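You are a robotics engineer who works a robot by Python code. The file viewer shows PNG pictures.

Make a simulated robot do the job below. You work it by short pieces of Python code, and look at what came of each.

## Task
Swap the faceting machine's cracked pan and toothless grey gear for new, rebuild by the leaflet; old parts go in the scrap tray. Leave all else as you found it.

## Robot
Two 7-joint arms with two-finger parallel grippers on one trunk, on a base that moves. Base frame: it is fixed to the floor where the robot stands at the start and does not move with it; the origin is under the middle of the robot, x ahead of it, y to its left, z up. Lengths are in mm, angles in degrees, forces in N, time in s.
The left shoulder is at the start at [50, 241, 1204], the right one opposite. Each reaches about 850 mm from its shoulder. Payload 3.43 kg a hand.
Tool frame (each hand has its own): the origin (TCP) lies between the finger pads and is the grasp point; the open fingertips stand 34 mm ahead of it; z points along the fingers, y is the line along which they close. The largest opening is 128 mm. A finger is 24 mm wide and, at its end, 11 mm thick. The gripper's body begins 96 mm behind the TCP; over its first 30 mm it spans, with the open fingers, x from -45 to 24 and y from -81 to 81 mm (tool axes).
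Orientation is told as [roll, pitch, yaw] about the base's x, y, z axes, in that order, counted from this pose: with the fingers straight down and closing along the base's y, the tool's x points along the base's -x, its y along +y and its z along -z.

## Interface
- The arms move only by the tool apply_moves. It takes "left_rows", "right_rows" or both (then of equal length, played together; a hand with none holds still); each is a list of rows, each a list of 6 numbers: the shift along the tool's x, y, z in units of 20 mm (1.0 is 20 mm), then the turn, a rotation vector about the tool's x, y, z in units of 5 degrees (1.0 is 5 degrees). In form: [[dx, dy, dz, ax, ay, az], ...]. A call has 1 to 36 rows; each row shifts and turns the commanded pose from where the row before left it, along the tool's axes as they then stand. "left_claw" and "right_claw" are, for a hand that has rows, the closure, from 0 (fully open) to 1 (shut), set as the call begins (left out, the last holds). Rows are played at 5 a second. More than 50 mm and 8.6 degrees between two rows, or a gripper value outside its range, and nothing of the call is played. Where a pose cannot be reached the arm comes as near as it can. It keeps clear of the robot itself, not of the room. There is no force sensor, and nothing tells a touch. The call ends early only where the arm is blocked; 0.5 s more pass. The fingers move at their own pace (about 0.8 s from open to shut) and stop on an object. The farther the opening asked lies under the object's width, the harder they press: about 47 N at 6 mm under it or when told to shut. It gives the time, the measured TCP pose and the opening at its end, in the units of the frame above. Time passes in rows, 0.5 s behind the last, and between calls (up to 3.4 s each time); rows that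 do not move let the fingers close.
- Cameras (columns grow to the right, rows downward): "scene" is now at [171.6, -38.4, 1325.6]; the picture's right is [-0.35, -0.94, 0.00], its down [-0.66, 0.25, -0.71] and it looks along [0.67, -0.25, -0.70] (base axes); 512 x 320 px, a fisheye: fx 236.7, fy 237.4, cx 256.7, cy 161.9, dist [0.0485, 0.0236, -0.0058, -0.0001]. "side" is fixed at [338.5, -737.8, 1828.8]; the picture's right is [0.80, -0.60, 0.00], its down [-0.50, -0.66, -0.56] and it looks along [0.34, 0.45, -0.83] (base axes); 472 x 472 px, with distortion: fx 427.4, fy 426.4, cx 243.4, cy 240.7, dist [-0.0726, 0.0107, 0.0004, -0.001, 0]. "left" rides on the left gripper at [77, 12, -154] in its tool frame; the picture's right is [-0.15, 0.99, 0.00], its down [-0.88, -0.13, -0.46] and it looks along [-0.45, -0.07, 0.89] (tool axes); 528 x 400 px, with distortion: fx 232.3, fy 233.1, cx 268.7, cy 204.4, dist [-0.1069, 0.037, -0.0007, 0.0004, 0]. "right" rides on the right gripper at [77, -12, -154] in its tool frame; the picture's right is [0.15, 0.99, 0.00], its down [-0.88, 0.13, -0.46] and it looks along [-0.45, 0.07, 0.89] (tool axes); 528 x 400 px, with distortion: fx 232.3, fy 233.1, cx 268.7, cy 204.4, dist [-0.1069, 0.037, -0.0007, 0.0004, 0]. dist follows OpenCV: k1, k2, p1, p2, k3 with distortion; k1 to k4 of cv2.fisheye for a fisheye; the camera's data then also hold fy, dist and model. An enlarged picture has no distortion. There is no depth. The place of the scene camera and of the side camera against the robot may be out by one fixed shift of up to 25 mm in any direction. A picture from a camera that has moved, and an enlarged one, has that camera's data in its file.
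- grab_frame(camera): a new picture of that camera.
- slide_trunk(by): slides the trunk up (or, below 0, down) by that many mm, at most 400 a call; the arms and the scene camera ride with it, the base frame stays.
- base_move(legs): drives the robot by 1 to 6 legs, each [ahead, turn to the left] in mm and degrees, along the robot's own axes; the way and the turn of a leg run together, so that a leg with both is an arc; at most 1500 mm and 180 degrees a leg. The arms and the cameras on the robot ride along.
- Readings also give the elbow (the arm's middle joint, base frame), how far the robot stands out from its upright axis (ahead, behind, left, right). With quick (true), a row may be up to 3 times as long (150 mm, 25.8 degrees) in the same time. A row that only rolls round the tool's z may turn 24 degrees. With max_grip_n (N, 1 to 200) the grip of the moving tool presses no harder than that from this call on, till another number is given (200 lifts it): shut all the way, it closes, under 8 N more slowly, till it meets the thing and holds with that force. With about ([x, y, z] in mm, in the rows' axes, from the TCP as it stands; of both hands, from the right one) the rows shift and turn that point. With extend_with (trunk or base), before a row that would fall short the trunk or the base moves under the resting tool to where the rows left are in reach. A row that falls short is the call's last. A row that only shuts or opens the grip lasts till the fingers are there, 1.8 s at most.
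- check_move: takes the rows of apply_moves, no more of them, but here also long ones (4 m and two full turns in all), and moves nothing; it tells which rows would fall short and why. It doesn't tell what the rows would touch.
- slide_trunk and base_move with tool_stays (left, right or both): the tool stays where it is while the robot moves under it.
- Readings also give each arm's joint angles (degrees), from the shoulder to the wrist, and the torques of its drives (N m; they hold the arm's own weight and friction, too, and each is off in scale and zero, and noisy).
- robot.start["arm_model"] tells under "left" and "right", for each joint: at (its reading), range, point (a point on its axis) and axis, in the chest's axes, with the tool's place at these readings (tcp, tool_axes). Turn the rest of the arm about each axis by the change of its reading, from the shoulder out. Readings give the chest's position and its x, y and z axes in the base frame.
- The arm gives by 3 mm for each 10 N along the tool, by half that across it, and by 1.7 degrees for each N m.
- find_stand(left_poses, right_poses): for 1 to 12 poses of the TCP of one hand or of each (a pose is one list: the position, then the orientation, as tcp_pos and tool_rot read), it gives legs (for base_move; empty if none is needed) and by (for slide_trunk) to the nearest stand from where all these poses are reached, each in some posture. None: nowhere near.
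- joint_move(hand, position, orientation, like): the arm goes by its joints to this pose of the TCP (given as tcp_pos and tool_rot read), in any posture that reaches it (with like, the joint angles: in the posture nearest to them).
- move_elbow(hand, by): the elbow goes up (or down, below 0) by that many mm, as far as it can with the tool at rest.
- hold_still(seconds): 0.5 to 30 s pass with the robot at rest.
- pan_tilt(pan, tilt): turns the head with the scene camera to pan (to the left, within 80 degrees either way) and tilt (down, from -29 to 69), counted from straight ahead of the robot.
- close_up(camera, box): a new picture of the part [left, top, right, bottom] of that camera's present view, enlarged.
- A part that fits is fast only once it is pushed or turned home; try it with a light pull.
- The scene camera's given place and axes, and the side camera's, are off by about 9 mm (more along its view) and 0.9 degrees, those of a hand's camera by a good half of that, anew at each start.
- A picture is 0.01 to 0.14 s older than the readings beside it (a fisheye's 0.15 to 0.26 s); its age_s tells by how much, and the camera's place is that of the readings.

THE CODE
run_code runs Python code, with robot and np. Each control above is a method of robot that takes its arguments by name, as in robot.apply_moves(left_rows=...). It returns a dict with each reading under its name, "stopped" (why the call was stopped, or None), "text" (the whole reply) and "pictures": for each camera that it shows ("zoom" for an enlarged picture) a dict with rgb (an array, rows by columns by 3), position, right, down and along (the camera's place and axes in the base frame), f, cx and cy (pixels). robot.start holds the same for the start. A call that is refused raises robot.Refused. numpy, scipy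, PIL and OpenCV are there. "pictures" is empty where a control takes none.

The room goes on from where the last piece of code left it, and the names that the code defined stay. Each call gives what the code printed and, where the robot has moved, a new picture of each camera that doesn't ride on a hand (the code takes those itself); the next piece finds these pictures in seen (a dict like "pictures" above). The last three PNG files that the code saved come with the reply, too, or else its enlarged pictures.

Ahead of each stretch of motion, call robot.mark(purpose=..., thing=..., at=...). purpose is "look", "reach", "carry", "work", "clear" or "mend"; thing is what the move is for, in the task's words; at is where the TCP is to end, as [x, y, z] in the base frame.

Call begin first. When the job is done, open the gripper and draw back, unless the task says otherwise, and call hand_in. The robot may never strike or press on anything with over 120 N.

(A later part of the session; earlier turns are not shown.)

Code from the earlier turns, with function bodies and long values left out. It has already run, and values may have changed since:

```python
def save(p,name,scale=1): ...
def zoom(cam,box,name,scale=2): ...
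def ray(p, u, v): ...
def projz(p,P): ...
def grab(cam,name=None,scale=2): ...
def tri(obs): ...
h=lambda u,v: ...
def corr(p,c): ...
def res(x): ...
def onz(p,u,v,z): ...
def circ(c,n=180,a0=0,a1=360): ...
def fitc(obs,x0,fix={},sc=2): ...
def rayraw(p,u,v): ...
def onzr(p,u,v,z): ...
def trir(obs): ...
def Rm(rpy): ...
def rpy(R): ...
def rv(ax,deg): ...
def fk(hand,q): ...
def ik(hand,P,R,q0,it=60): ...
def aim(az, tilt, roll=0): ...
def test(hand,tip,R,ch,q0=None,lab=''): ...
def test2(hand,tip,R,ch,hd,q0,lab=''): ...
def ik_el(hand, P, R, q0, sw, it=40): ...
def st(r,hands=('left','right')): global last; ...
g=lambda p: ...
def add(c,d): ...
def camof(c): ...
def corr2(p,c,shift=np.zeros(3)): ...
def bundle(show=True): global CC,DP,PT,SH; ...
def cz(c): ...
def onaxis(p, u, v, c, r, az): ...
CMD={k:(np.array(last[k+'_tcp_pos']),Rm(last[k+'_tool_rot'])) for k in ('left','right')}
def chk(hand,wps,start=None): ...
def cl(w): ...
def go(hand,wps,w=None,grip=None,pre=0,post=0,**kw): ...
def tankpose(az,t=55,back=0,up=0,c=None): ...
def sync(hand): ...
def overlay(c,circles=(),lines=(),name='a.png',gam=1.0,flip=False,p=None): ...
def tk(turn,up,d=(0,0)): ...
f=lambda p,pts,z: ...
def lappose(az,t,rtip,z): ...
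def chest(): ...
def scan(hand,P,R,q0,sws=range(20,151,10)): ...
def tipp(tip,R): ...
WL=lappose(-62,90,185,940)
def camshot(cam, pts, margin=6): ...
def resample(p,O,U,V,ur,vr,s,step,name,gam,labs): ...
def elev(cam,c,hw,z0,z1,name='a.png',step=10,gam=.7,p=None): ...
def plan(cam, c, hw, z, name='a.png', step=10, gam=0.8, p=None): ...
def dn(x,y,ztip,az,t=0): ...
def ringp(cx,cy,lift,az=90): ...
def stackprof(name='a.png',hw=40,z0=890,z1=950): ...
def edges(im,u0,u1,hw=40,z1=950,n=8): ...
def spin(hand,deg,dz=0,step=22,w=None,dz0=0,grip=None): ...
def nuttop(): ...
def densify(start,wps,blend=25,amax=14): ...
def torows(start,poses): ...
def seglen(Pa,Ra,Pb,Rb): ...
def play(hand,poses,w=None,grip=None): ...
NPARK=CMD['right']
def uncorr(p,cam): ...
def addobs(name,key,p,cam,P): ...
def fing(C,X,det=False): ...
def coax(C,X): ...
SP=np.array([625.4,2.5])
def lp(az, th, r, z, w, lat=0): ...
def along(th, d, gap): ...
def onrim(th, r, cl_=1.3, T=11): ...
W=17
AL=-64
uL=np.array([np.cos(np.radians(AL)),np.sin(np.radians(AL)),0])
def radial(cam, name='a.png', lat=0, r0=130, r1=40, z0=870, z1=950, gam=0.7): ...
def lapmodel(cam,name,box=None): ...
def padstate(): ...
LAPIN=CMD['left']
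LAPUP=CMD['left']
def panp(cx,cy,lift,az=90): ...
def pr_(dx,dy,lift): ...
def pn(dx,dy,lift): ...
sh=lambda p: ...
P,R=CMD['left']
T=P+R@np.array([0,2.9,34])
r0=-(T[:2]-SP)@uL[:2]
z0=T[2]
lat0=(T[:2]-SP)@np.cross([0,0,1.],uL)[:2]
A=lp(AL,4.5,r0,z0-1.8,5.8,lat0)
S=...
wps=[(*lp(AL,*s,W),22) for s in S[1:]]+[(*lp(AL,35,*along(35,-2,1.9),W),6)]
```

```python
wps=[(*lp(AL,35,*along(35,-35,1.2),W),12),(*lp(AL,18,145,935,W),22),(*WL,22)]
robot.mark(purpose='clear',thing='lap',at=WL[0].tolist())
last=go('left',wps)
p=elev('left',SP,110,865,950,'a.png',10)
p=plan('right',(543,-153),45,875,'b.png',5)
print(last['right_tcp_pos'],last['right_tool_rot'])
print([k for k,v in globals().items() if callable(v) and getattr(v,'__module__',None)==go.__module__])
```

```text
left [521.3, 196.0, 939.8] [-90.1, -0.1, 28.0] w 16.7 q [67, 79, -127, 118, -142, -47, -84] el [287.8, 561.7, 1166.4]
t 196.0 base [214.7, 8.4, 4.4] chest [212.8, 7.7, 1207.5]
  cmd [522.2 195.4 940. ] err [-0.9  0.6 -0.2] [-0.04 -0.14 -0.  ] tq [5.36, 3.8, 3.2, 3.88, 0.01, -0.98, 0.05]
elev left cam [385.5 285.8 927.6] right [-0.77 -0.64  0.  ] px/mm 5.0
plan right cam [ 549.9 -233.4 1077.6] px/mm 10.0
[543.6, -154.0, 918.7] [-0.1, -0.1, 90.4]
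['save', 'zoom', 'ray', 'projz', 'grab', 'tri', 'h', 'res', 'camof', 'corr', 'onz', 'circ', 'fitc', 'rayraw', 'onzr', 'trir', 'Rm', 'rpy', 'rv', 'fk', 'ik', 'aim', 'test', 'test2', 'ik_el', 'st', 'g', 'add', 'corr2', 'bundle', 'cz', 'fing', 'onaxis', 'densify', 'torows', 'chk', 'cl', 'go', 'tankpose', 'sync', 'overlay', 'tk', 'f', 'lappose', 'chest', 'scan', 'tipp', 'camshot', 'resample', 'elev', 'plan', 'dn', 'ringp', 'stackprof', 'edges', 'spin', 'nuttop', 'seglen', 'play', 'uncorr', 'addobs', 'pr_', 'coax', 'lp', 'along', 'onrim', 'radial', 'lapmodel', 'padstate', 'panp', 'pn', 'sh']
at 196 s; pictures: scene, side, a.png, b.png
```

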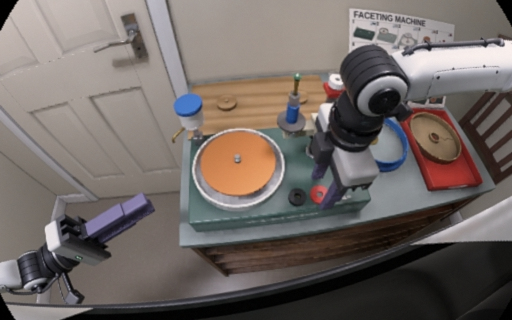

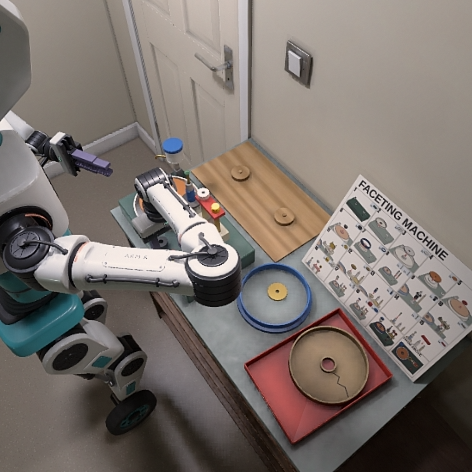

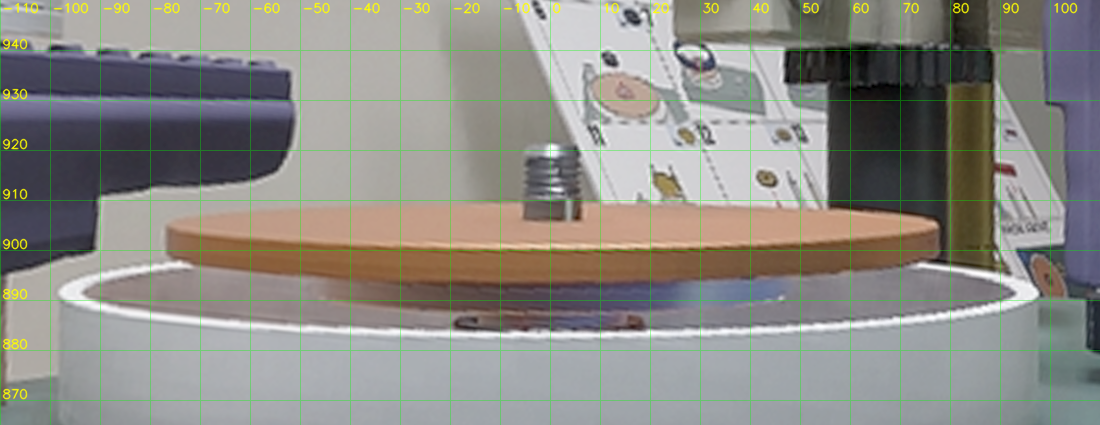

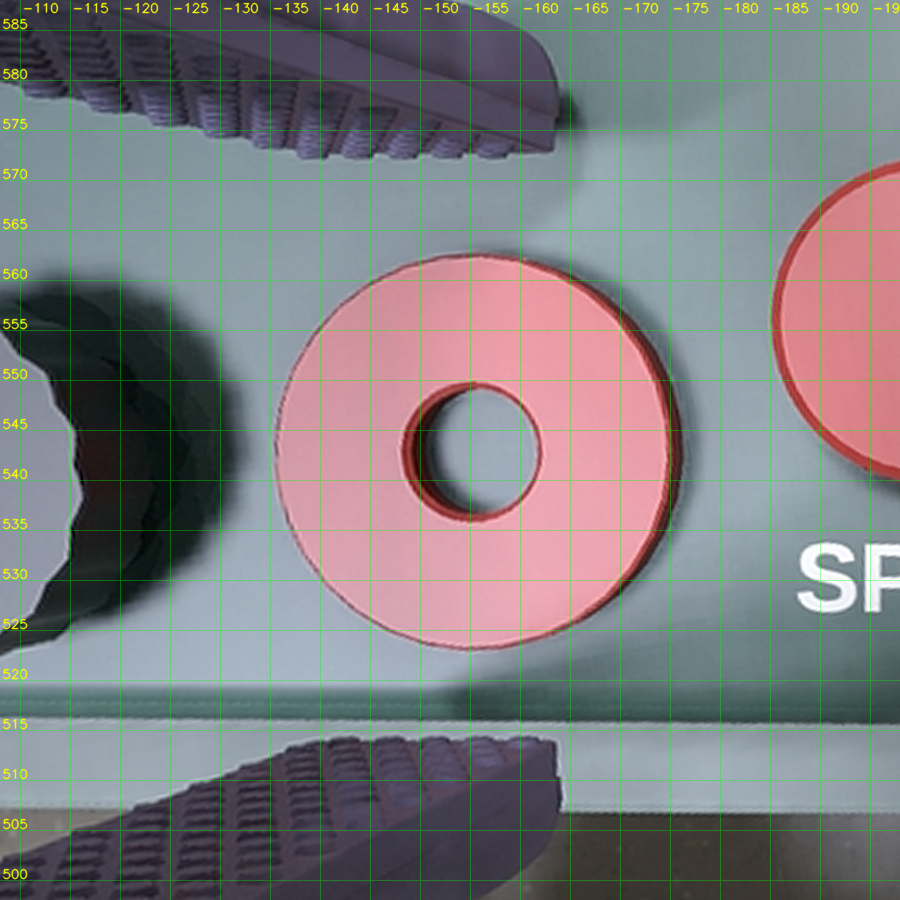

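```python
A=dn(542.3,-152.6,870.3,90)
robot.mark(purpose='reach',thing='red washer',at=A[0].tolist())
last=go('right',[(*A,5)],w=50)
p=plan('right',(543,-153),45,875,'b.png',5)
```

```text
right [541.9, -154.1, 905.3] [-0.2, 0.0, 90.4] w 50.5 q [94, 52, -110, 133, 80, -76, -4] el [508.7, -446.7, 1216.0]
t 196.9 base [214.7, 8.4, 4.4] chest [212.7, 7.8, 1207.4]
  cmd [ 542.3 -152.6  904.3] err [-0.4 -1.5  1. ] [ 0.  -0.2  0.4] tq [8.63, -0.14, 4.25, 1.5, -0.13, 0.07, 0.07]
plan right cam [ 549.1 -233.9 1064.2] px/mm 10.0
at 197 s; pictures: scene, side, b.png
```

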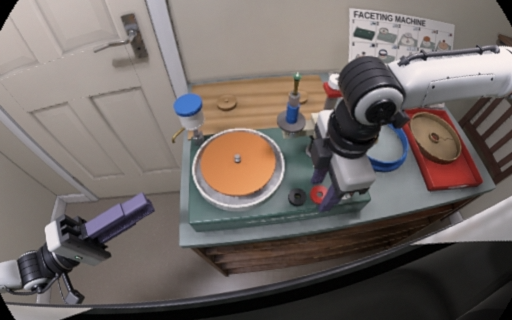

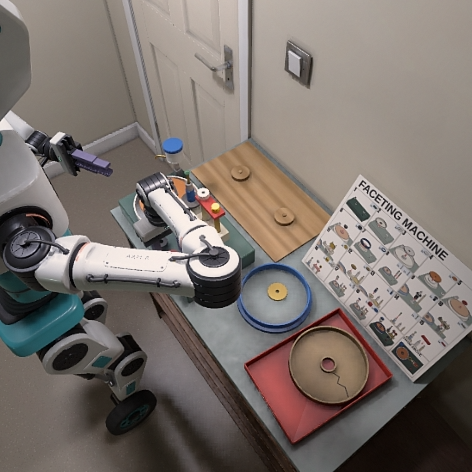

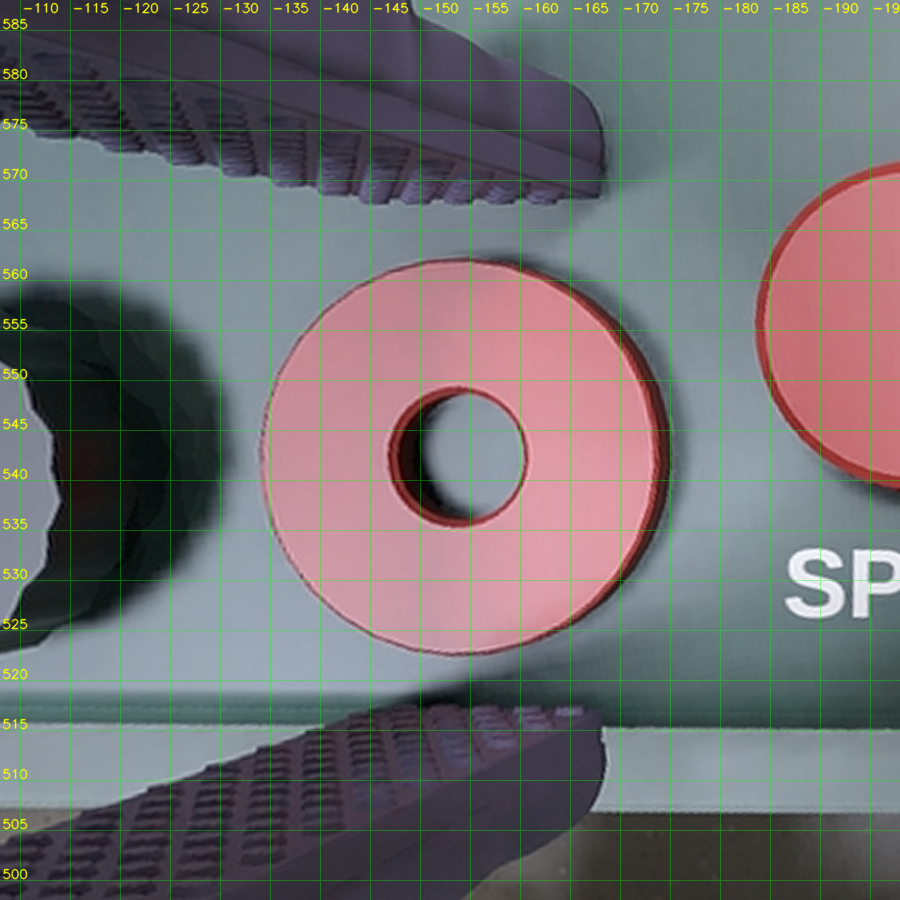

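```python
def cylpts(c,r,z0,z1,n=24,dz=4):
    a=np.linspace(0,2*np.pi,n,endpoint=False);return np.array([[c[0]+r*np.cos(t),c[1]+r*np.sin(t),z] for z in np.linspace(z0,z1,max(2,int((z1-z0)/dz)+1)) for t in a])
def boxpts(x0,x1,y0,y1,z0,z1,s=6):
    X,Y,Z=[np.linspace(a,b,max(2,int((b-a)/s)+1)) for a,b in((x0,x1),(y0,y1),(z0,z1))];return np.array([[x,y,z] for x in X for y in Y for z in Z])
QC=np.array([649.8,-104.4])
OBS={'quill':np.r_[cylpts(QC,11,984,1045),cylpts(QC,6,1045,1088)],'gear':cylpts(QC,26.8,977,983),'head':boxpts(635,663,-150,-90,946,973),
     'mast':np.r_[boxpts(621,680,-190,-150,930,1045),cylpts((649,-173),20,1045,1072),boxpts(634,665,-245,-150,1030,1060)],'tank':cylpts((711.5,87),27,900,995),'speed':cylpts((555.8,-201.6),17,870,885)}
def handboxes(hand,w):
    s=-12 if hand=='right' else 12
    return {'f+':([-12,w/2,-96],[12,w/2+11,34]),'f-':([-12,-w/2-11,-96],[12,-w/2,34]),'F+':([-13,w/2,-96],[13,w/2+22,6]),'F-':([-13,-w/2-22,-96],[13,-w/2,6]),'body':([-45,-81,-126],[24,81,-96]),'back':([-48,-81,-170],[45,81,-126]),'cam':([30,s-25,-190],[100,s+25,-135])}
def clear(hand,poses,w,obs=None,skip=()):
    out={}
    for i,(P,R) in enumerate(poses):
        for on,pts in (obs or OBS).items():
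            if on in skip: continue
            q=(pts-P)@R
            for bn,(lo,hi) in handboxes(hand,w).items():
                d=np.linalg.norm(np.maximum(0,np.maximum(np.array(lo)-q,q-np.array(hi))),axis=1).min()
                if d<out.get(on,(1e9,))[0]: out[on]=(round(float(d),1),bn,i)
    print('clear',{k:v for k,v in out.items() if v[0]<40},'n',len(poses))
wps=[(*dn(542.3,-150,892,90),12),(*dn(545,-95,930,75),30),(*dn(560,-15,938,58),35),(*dn(612,4,936,55),25),(*dn(625.1,4.3,925.5,55),8)]
clear('right',densify(CMD['right'],wps),40)
```

```text
clear {'quill': (10.8, 'body', 3), 'gear': (26.6, 'body', 0), 'head': (38.4, 'body', 0), 'mast': (0.0, 'body', 0), 'speed': (21.8, 'f-', 0)} n 13
at 197 s; pictures: none, as the robot has not moved
```

```python
wps=[(*dn(536,-150,892,88),12),(*dn(536,-95,930,72),30),(*dn(556,-12,938,57),35),(*dn(612,4,936,55),25),(*dn(625.1,4.3,925.5,55),8)]
clear('right',densify(CMD['right'],wps)[1:],40)
robot.mark(purpose='reach',thing='red washer',at=CMD['right'][0].tolist())
last=go('right',[],w=33,post=2)
robot.mark(purpose='carry',thing='red washer',at=wps[-1][0].tolist())
last=go('right',wps)
p=elev('left',SP,35,900,945,'a.png',5)
p=plan('right',SP,35,929,'b.png',5)
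p=elev('scene',SP,35,890,960,'c.png',5)
```

```text
clear {'quill': (16.9, 'body', 2), 'gear': (36.8, 'body', 0), 'mast': (3.0, 'body', 0), 'speed': (23.3, 'f-', 0)} n 12
right [541.7, -154.1, 905.1] [-0.2, 0.0, 90.4] w 37.8 q [94, 52, -110, 134, 80, -76, -4] el [508.7, -446.7, 1216.0]
t 198.4 base [214.7, 8.4, 4.4] chest [212.7, 7.8, 1207.4]
  cmd [ 542.3 -152.6  904.3] err [-0.6 -1.5  0.8] [ 0.  -0.2  0.4] tq [9.22, -0.56, 4.56, 1.34, -0.08, -0.05, 0.05]
right [624.8, 0.8, 960.5] [-0.1, -0.1, 55.7] w 38.2 q [98, 20, -100, 103, 95, -81, 30] el [582.9, -294.8, 1242.7]
t 201.5 base [214.7, 8.4, 4.4] chest [214.4, 8.7, 1204.0]
  cmd [625.1   4.3 959.5] err [-0.3 -3.5  1. ] [ 0.03 -0.14  0.7 ] tq [12.88, 0.04, 6.34, 0.14, -0.05, 0.0, -0.05]
elev left cam [385.7 286.4 927.8] right [-0.77 -0.64  0.  ] px/mm 15.71
plan right cam [ 583.6  -66.1 1118.7] px/mm 12.86
elev scene cam [ 361.6   -6.6 1299.6] right [ 0. -1.  0.] px/mm 12.86
at 201 s; pictures: scene, side, a.png, b.png, c.png
```

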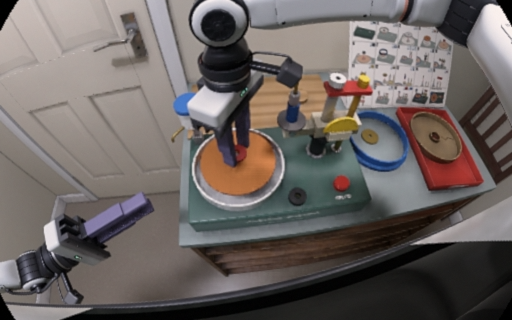

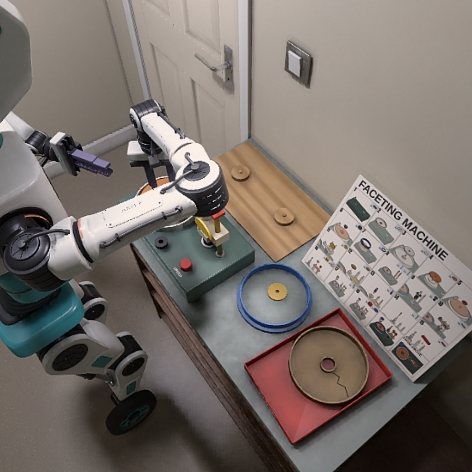

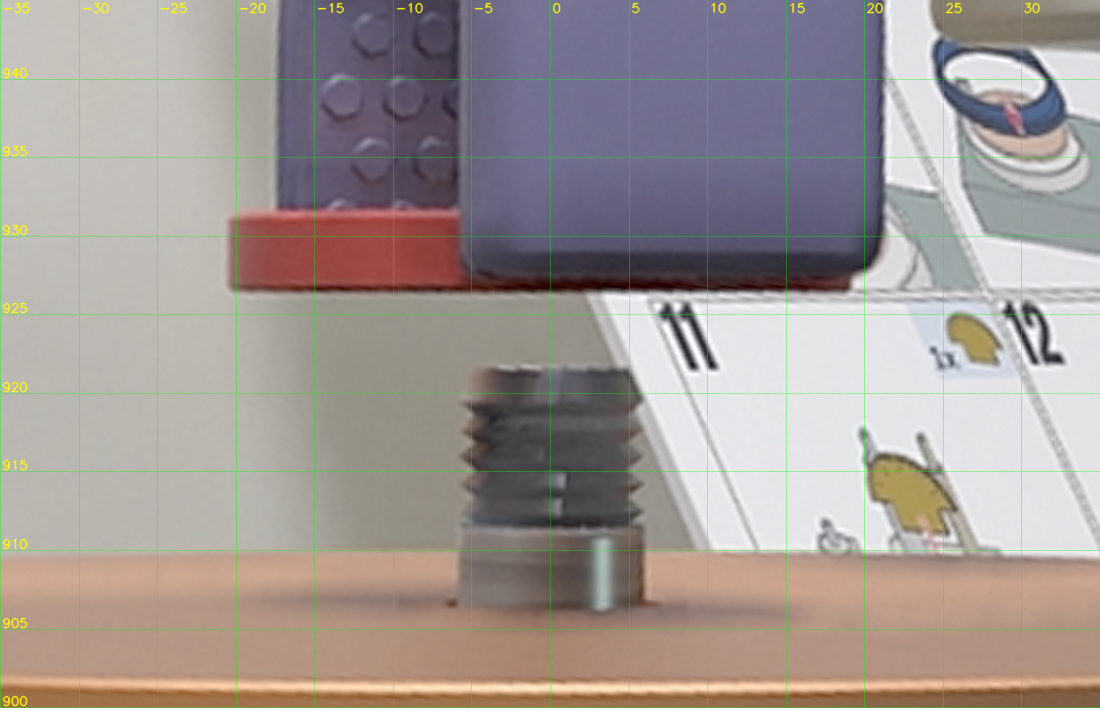

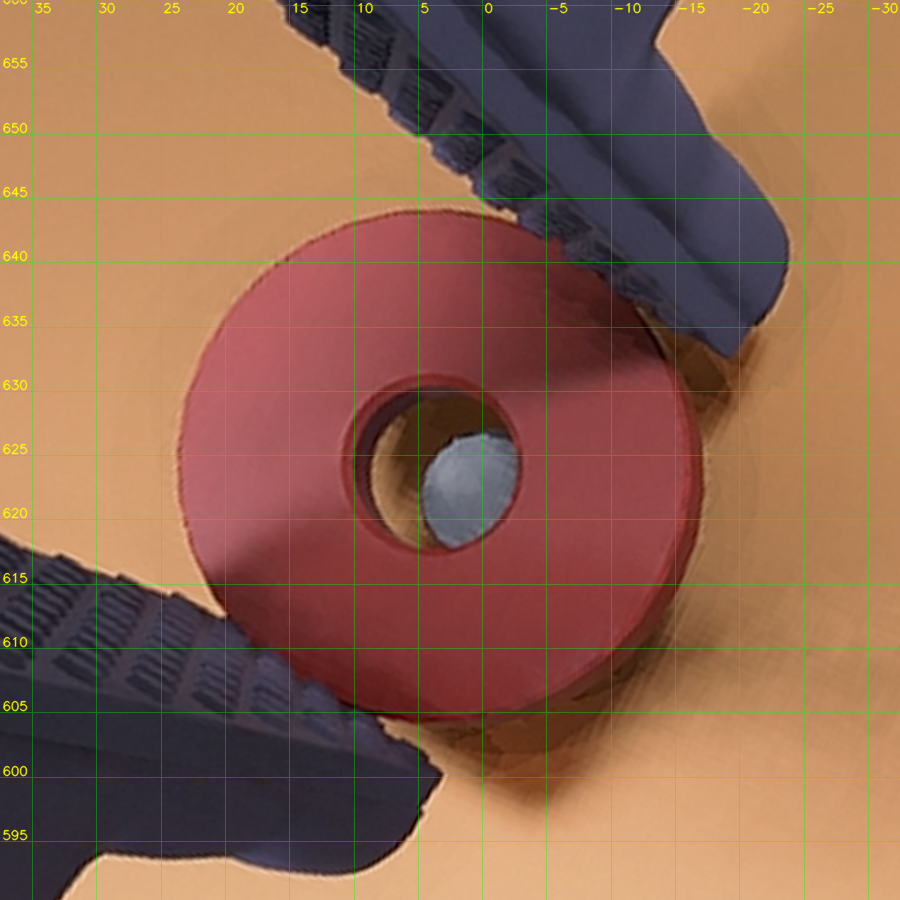

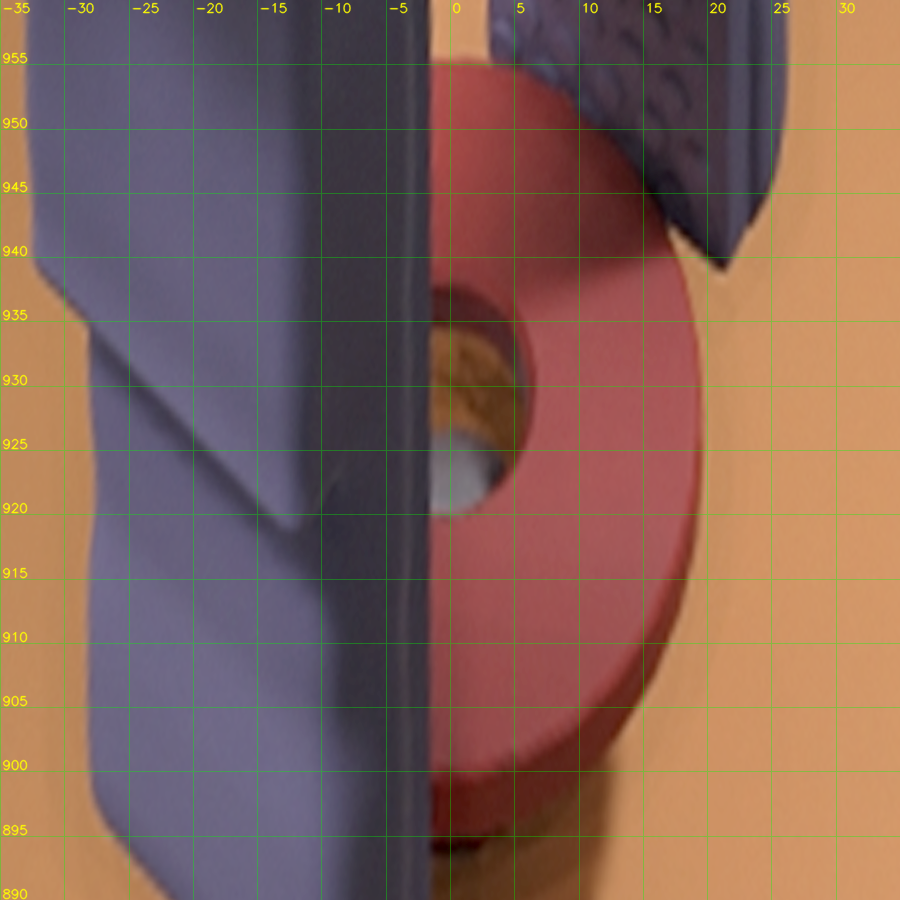

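```python
wps=[(*dn(624.8,3.8,921,55),4),(*dn(624.8,3.6,905.6,55),5)]
robot.mark(purpose='carry',thing='red washer',at=wps[-1][0].tolist())
last=go('right',wps)
p=elev('left',SP,35,895,940,'a.png',5)
```

```text
right [624.2, 1.6, 941.6] [-0.3, -0.1, 55.2] w 38.2 q [96, 20, -102, 103, 93, -79, 31] el [585.6, -291.6, 1232.3]
t 202.7 base [214.7, 8.4, 4.4] chest [214.5, 8.7, 1204.0]
  cmd [624.8   3.6 939.6] err [-0.6 -2.   2. ] [-0.09 -0.3   0.2 ] tq [12.46, 0.19, 5.96, 0.42, -0.15, -0.04, 0.06]
elev left cam [385.8 286.3 927.7] right [-0.77 -0.64  0.  ] px/mm 15.71
at 203 s; pictures: scene, side, a.png
```

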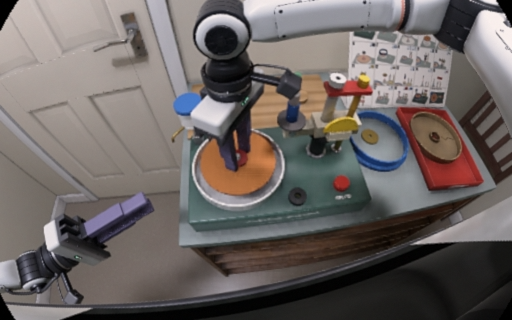

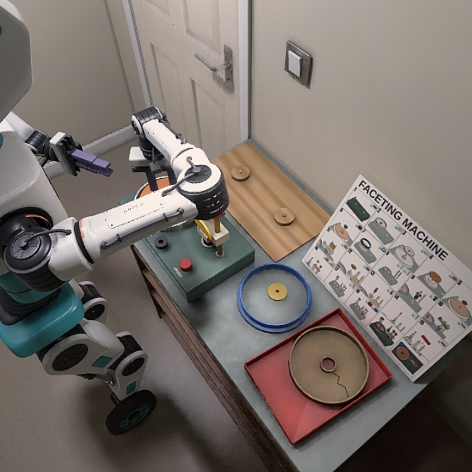

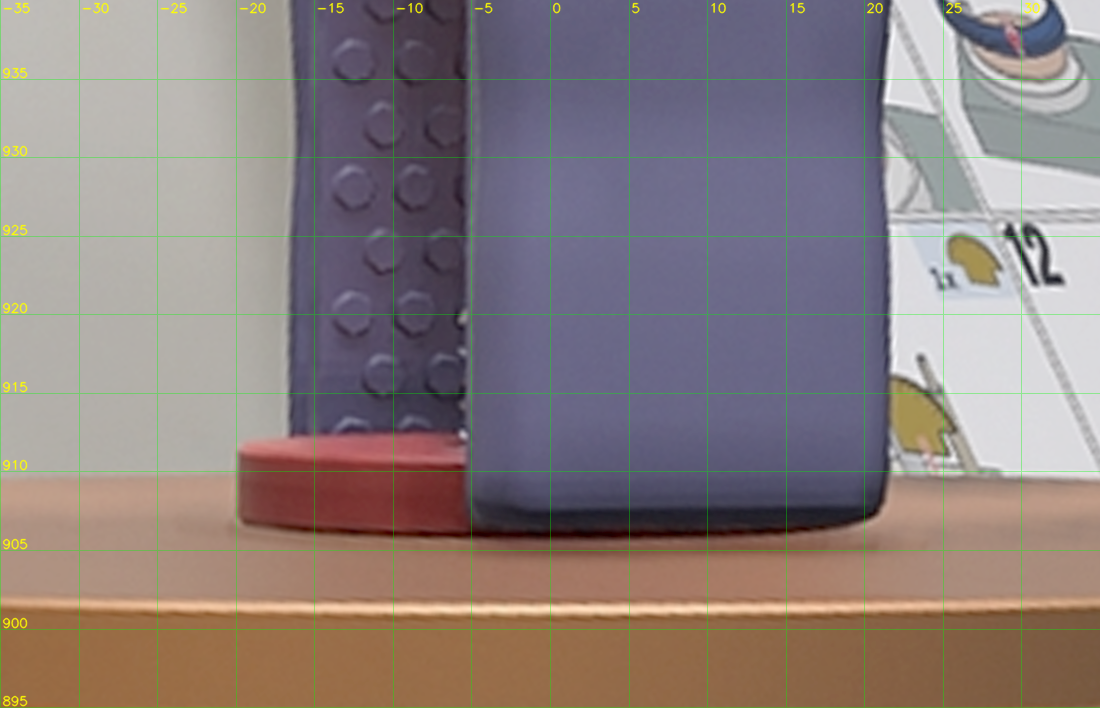

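```python
print(NPARK[0],rpy(NPARK[1]))
wps=[(*dn(624.8,3.6,928,62),14),(*dn(590,0,945,120),45),(*dn(545,-55,945,190),45),(*dn(539.5,-102.5,922,230),40),(*dn(539.5,-103,893,232),14)]
ps=densify(dn(624.8,3.6,905,55),wps);clear('right',ps,50)
chk('right',ps[::2]+[ps[-1]])
```

```text
[ 540.  -103.   910.2] [   0.    0. -128.]
clear {'quill': (14.3, 'back', 27), 'mast': (12.1, 'body', 25)} n 28
every row is in reach
at 203 s; pictures: scene, side
```

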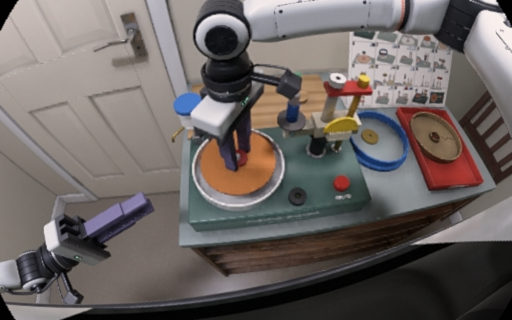

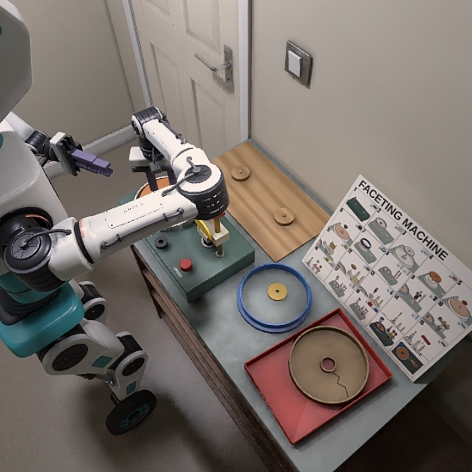

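```python
robot.mark(purpose='clear',thing='red washer',at=dn(624.8,3.6,905,55)[0].tolist())
last=go('right',[(*dn(624.8,3.6,904.9,55),3)],w=50,post=1)
robot.mark(purpose='reach',thing='black nut',at=wps[-1][0].tolist())
last=go('right',wps)
p=elev('left',SP,35,895,940,'a.png',5)
p=plan('right',(539,-105),35,888,'b.png',5)
```

```text
right [624.2, 1.5, 941.6] [-0.3, -0.1, 55.2] w 49.8 q [96, 20, -102, 103, 93, -79, 31] el [585.6, -291.6, 1232.3]
t 203.5 base [214.7, 8.4, 4.4] chest [214.4, 8.7, 1204.0]
  cmd [624.8   3.6 938.9] err [-0.6 -2.1  2.7] [-0.09 -0.3   0.2 ] tq [12.81, -0.33, 5.97, 0.15, -0.01, 0.0, 0.05]
right [539.5, -104.7, 927.8] [0.2, 0.0, -127.8] w 49.8 q [92, 42, -101, 132, 84, -82, -138] el [540.3, -401.7, 1207.2]
t 209.6 base [214.7, 8.4, 4.4] chest [214.4, 8.7, 1203.7]
  cmd [ 539.5 -103.   927. ] err [ 0.  -1.7  0.8] [-0.12 -0.16  0.2 ] tq [9.53, -0.96, 4.96, 0.93, -0.16, 0.08, 0.1]
elev left cam [385.7 286.3 927.8] right [-0.77 -0.64  0.  ] px/mm 15.71
plan right cam [ 584.7  -37.9 1086.2] px/mm 12.86
at 210 s; pictures: scene, side, a.png, b.png
```

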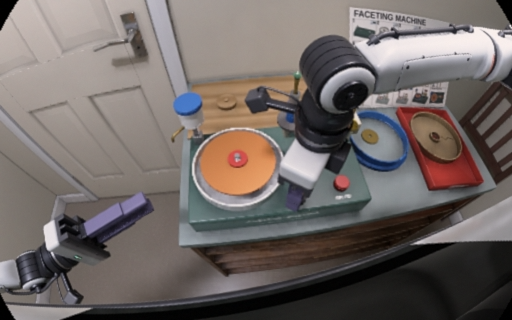

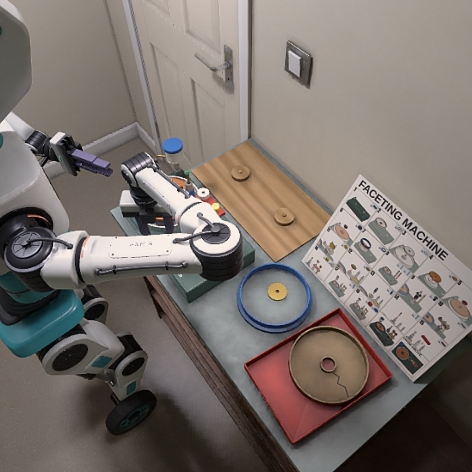

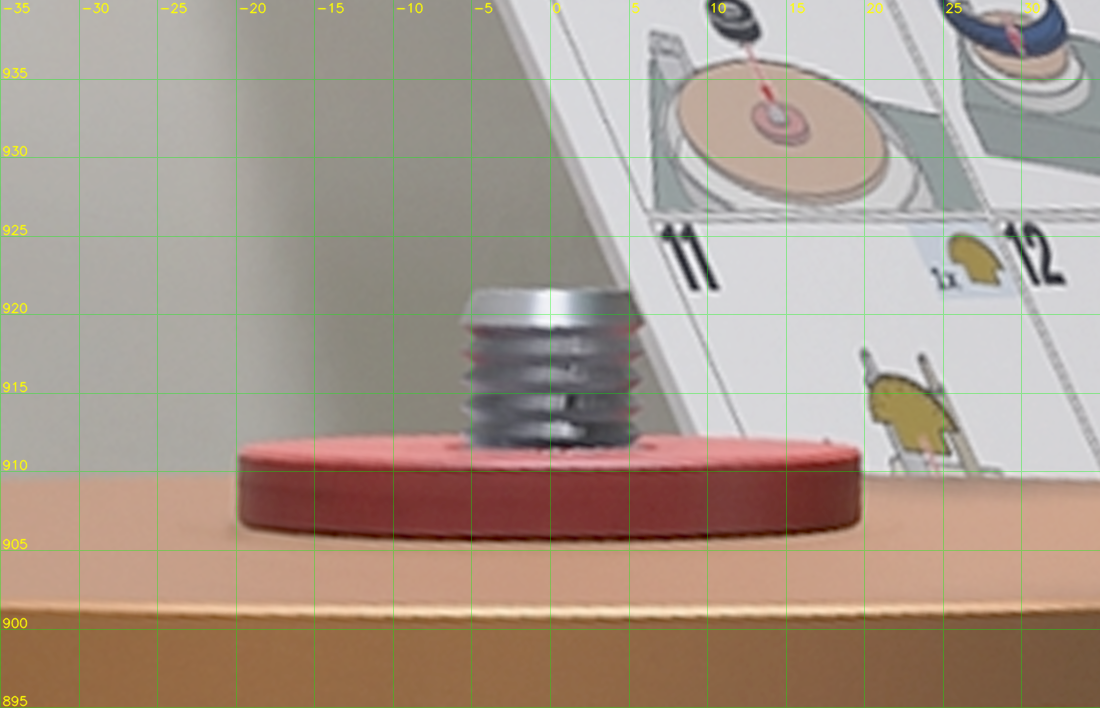

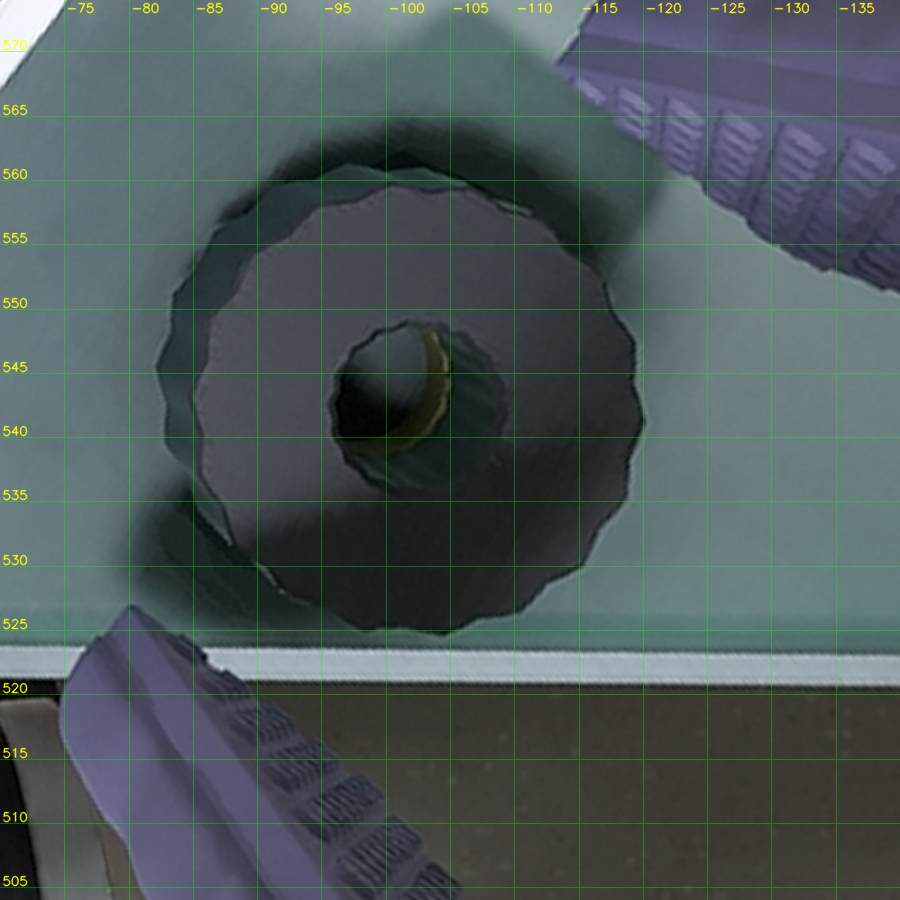

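```python
A=dn(540.1,-101.6,876.0,232)
robot.mark(purpose='reach',thing='black nut',at=A[0].tolist())
last=go('right',[(*A,7)],w=46)
p=plan('right',(539,-105),35,888,'b.png',5)
P=np.array(last['right_tcp_pos']);R=Rm(last['right_tool_rot'])
def toolplan(hand,zt,hw=30,name='a.png',step=5,gam=.7,c=(0,0),p=None):
    # picture resampled on the plane tool z = zt ; up is tool -x (away from the camera), right is tool +y
    P=np.array(last[hand+'_tcp_pos']);R=Rm(last[hand+'_tool_rot']);O=P+zt*R[:,2]
    if p is None: p=camshot(hand,[O+(c[0]+a)*R[:,0]+(c[1]+b)*R[:,1] for a in(-hw,hw) for b in(-hw,hw)])
    resample(p,O,R[:,1],R[:,0],(c[1]-hw,c[1]+hw),(c[0]-hw,c[0]+hw),900/(2*hw),step,name,gam,None);return p
p=toolplan('right',P[2]-888,30,'a.png');p=toolplan('right',34,30,'c.png')
```

```text
right [541.3, -103.6, 910.7] [0.2, 0.0, -127.8] w 46.0 q [90, 41, -103, 130, 82, -80, -138] el [543.9, -398.2, 1200.3]
t 210.5 base [214.7, 8.4, 4.4] chest [214.5, 8.7, 1203.7]
  cmd [ 540.1 -101.6  910. ] err [ 1.2 -2.   0.7] [-0.12 -0.16  0.2 ] tq [9.98, -0.68, 4.87, 1.41, -0.15, 0.06, 0.09]
plan right cam [ 587.2  -35.9 1068.9] px/mm 12.86
at 211 s; pictures: scene, side, b.png, a.png, c.png
```

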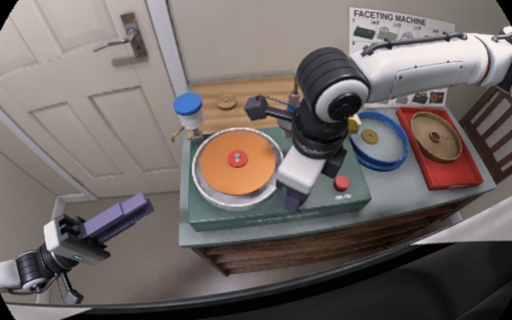

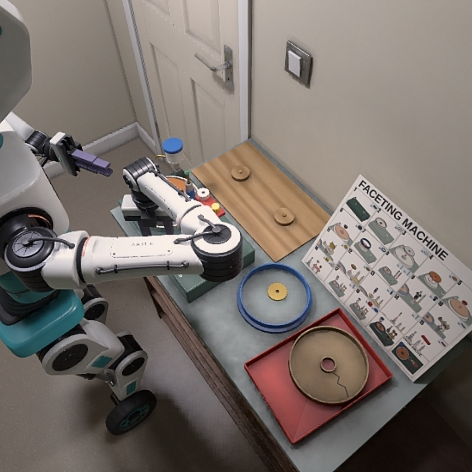

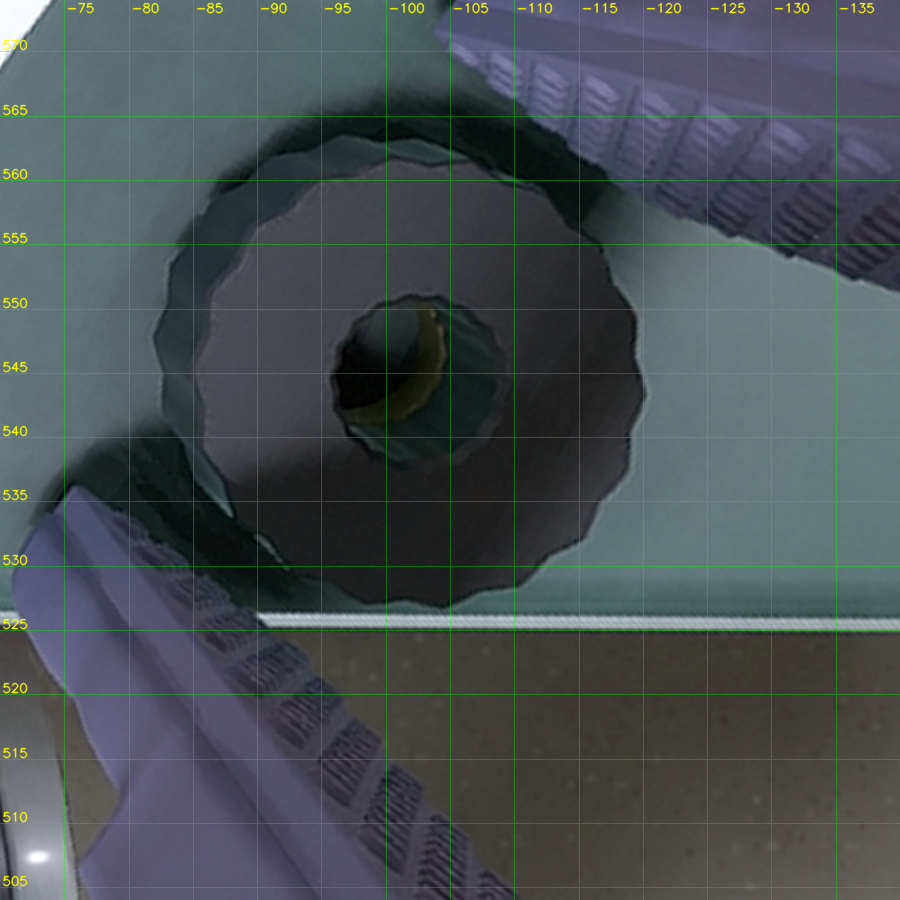

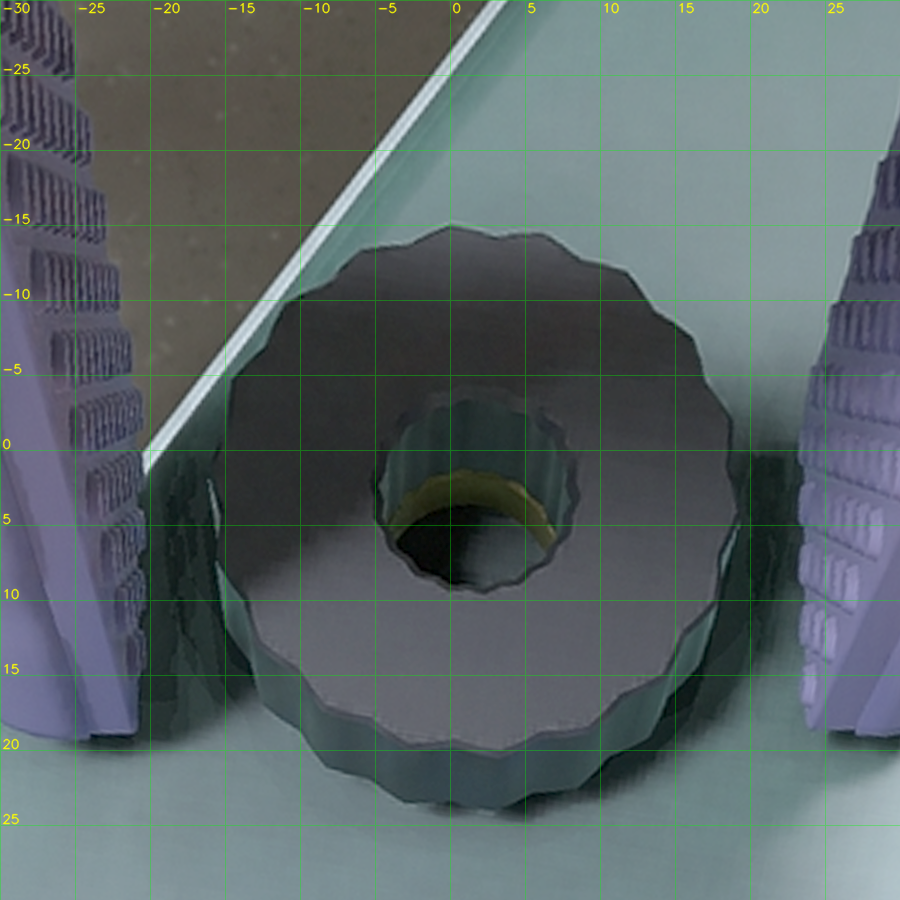

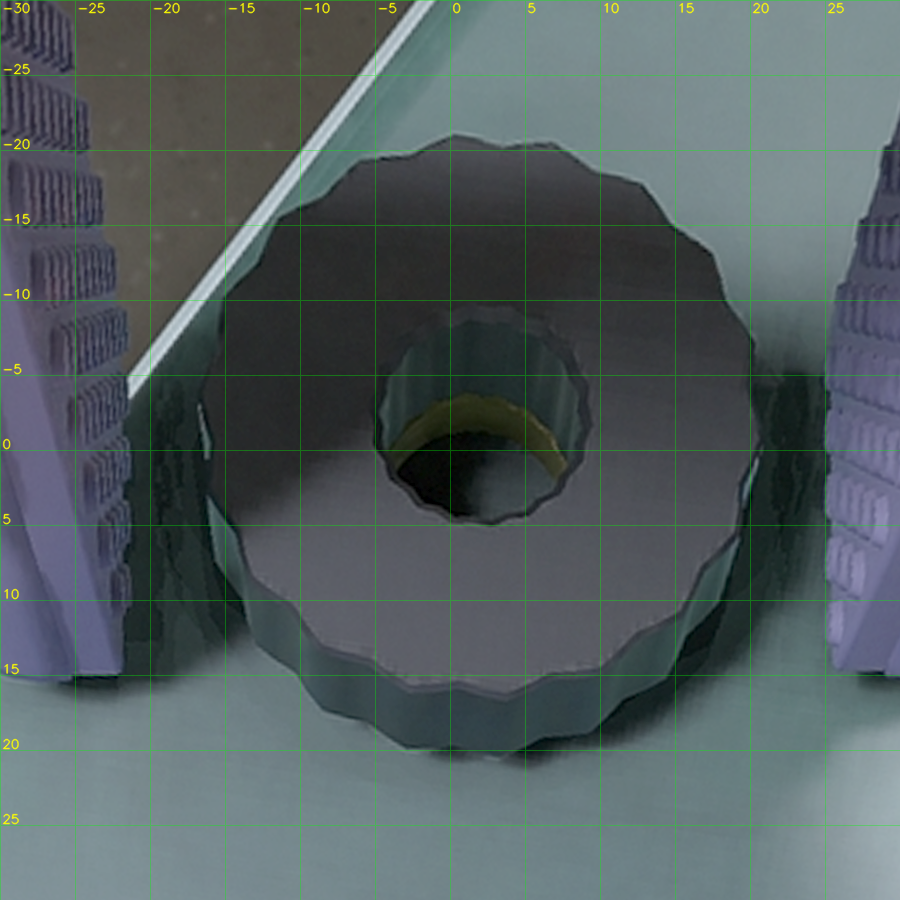

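```python
wps=[(*dn(539,-101,900,232),14),(*dn(548,-60,938,234),32),(*dn(608,-2,942,238),32),(*dn(625,4,931,240),9)]
ps=densify(CMD['right'],wps);clear('right',ps,36)
robot.mark(purpose='reach',thing='black nut',at=CMD['right'][0].tolist())
last=go('right',[],w=26,post=2)
robot.mark(purpose='carry',thing='black nut',at=wps[-1][0].tolist())
last=go('right',wps)
p=elev('left',SP,35,900,945,'a.png',5)
p=toolplan('right',22.7,30,'b.png')
p=elev('scene',SP,35,890,960,'c.png',5)
```

```text
clear {'quill': (10.1, 'body', 5), 'gear': (35.0, 'F+', 5), 'mast': (13.1, 'body', 0)} n 10
right [541.3, -103.6, 910.7] [0.2, 0.0, -127.8] w 34.1 q [90, 41, -103, 130, 82, -80, -138] el [540.8, -394.6, 1199.9]
t 211.5 base [214.7, 8.4, 4.4] chest [214.4, 8.7, 1203.7]
  cmd [ 540.1 -101.6  910. ] err [ 1.2 -2.   0.7] [-0.12 -0.16  0.2 ] tq [10.03, -0.58, 5.09, 1.45, -0.08, 0.06, 0.08]
right [624.1, 2.0, 965.1] [0.2, 0.1, -119.8] w 34.1 q [94, 20, -95, 103, 93, -85, -154] el [583.4, -294.0, 1226.4]
t 214.0 base [214.7, 8.4, 4.4] chest [214.6, 7.9, 1202.7]
  cmd [625.   4. 965.] err [-0.9 -2.   0.1] [-0.01 -0.22  0.2 ] tq [12.37, -0.51, 5.74, 0.18, -0.15, 0.11, 0.0]
elev left cam [385.7 286.3 927.7] right [-0.77 -0.64  0.  ] px/mm 15.71
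elev scene cam [ 361.6   -6.6 1297.9] right [ 0. -1.  0.] px/mm 12.86
at 214 s; pictures: scene, side, a.png, b.png, c.png
```

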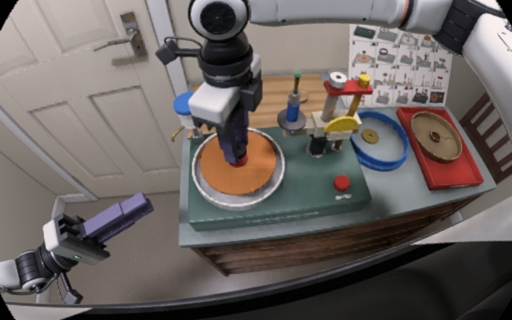

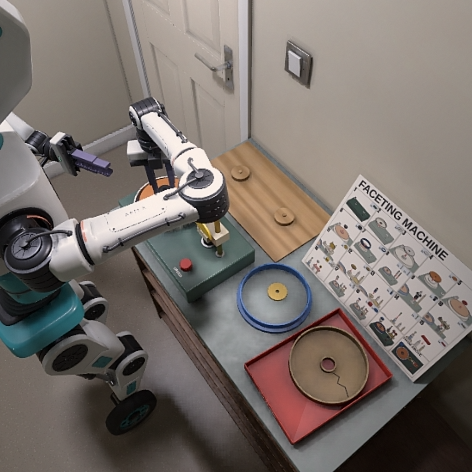

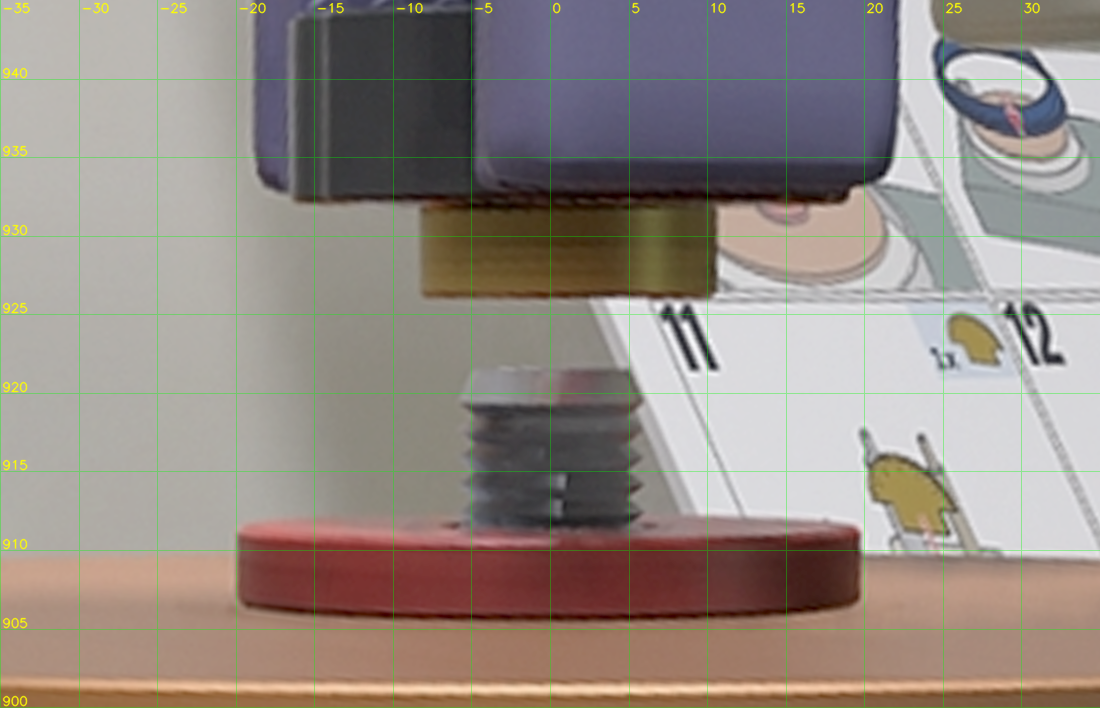

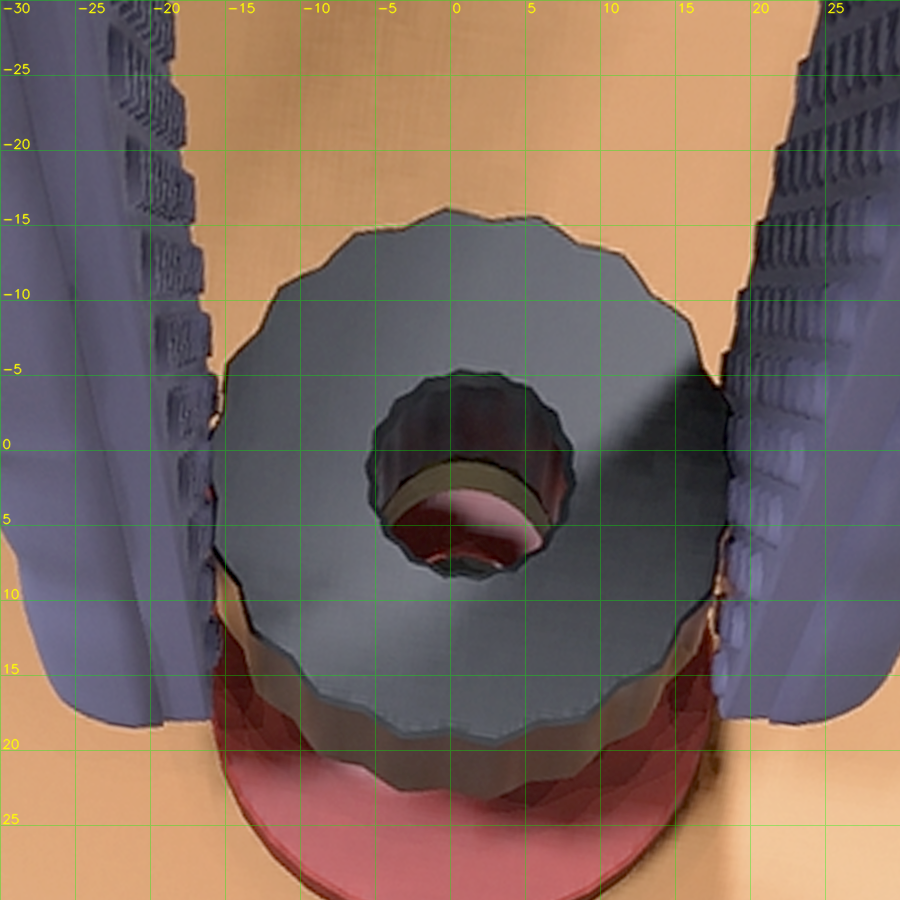

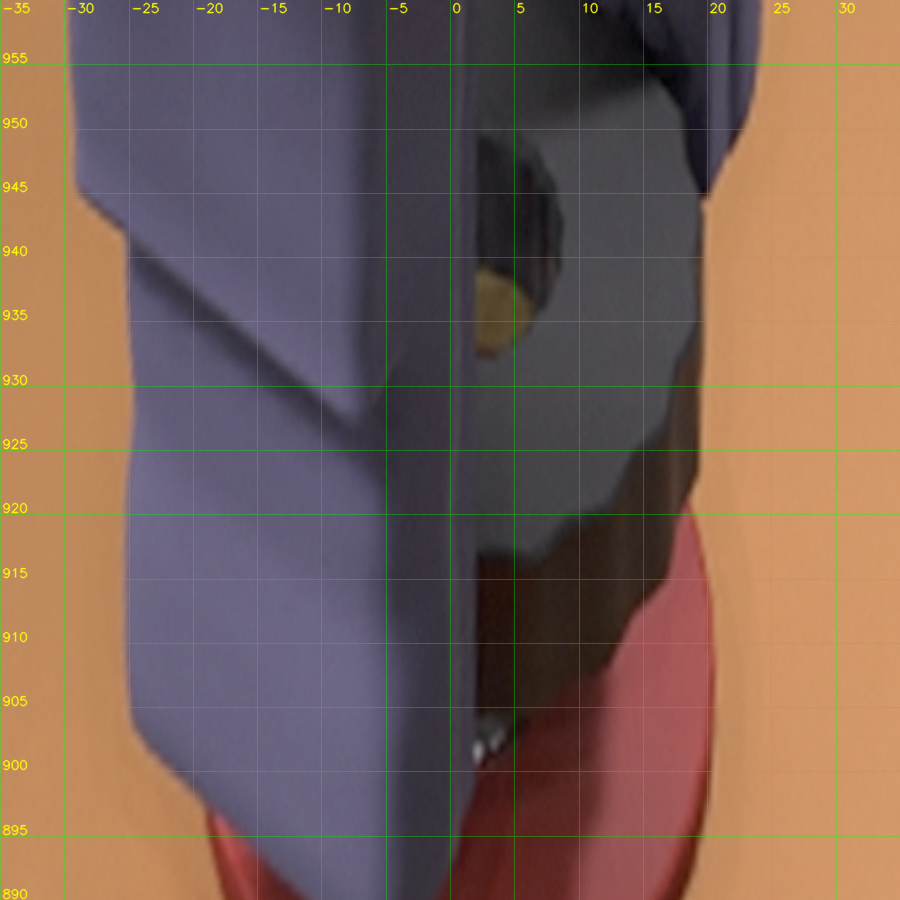

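```python
wps=[(*dn(625.3,5.0,928,240),3),(*dn(625.3,4.8,920.5,240),3)]
robot.mark(purpose='carry',thing='black nut',at=wps[-1][0].tolist())
last=go('right',wps)
p=elev('left',SP,35,900,945,'a.png',5)
```

```text
right [625.2, 3.5, 957.0] [0.2, 0.2, -119.8] w 34.1 q [94, 20, -96, 103, 92, -85, -154] el [584.6, -295.2, 1218.8]
t 215.0 base [214.7, 8.4, 4.4] chest [214.4, 8.0, 1202.8]
  cmd [625.3   4.8 954.5] err [-0.1 -1.3  2.5] [ 0.07 -0.27  0.2 ] tq [10.88, -0.45, 5.04, 0.33, -0.08, -0.13, 0.06]
elev left cam [385.6 286.4 927.8] right [-0.77 -0.64  0.  ] px/mm 15.71
at 215 s; pictures: scene, side, a.png
```

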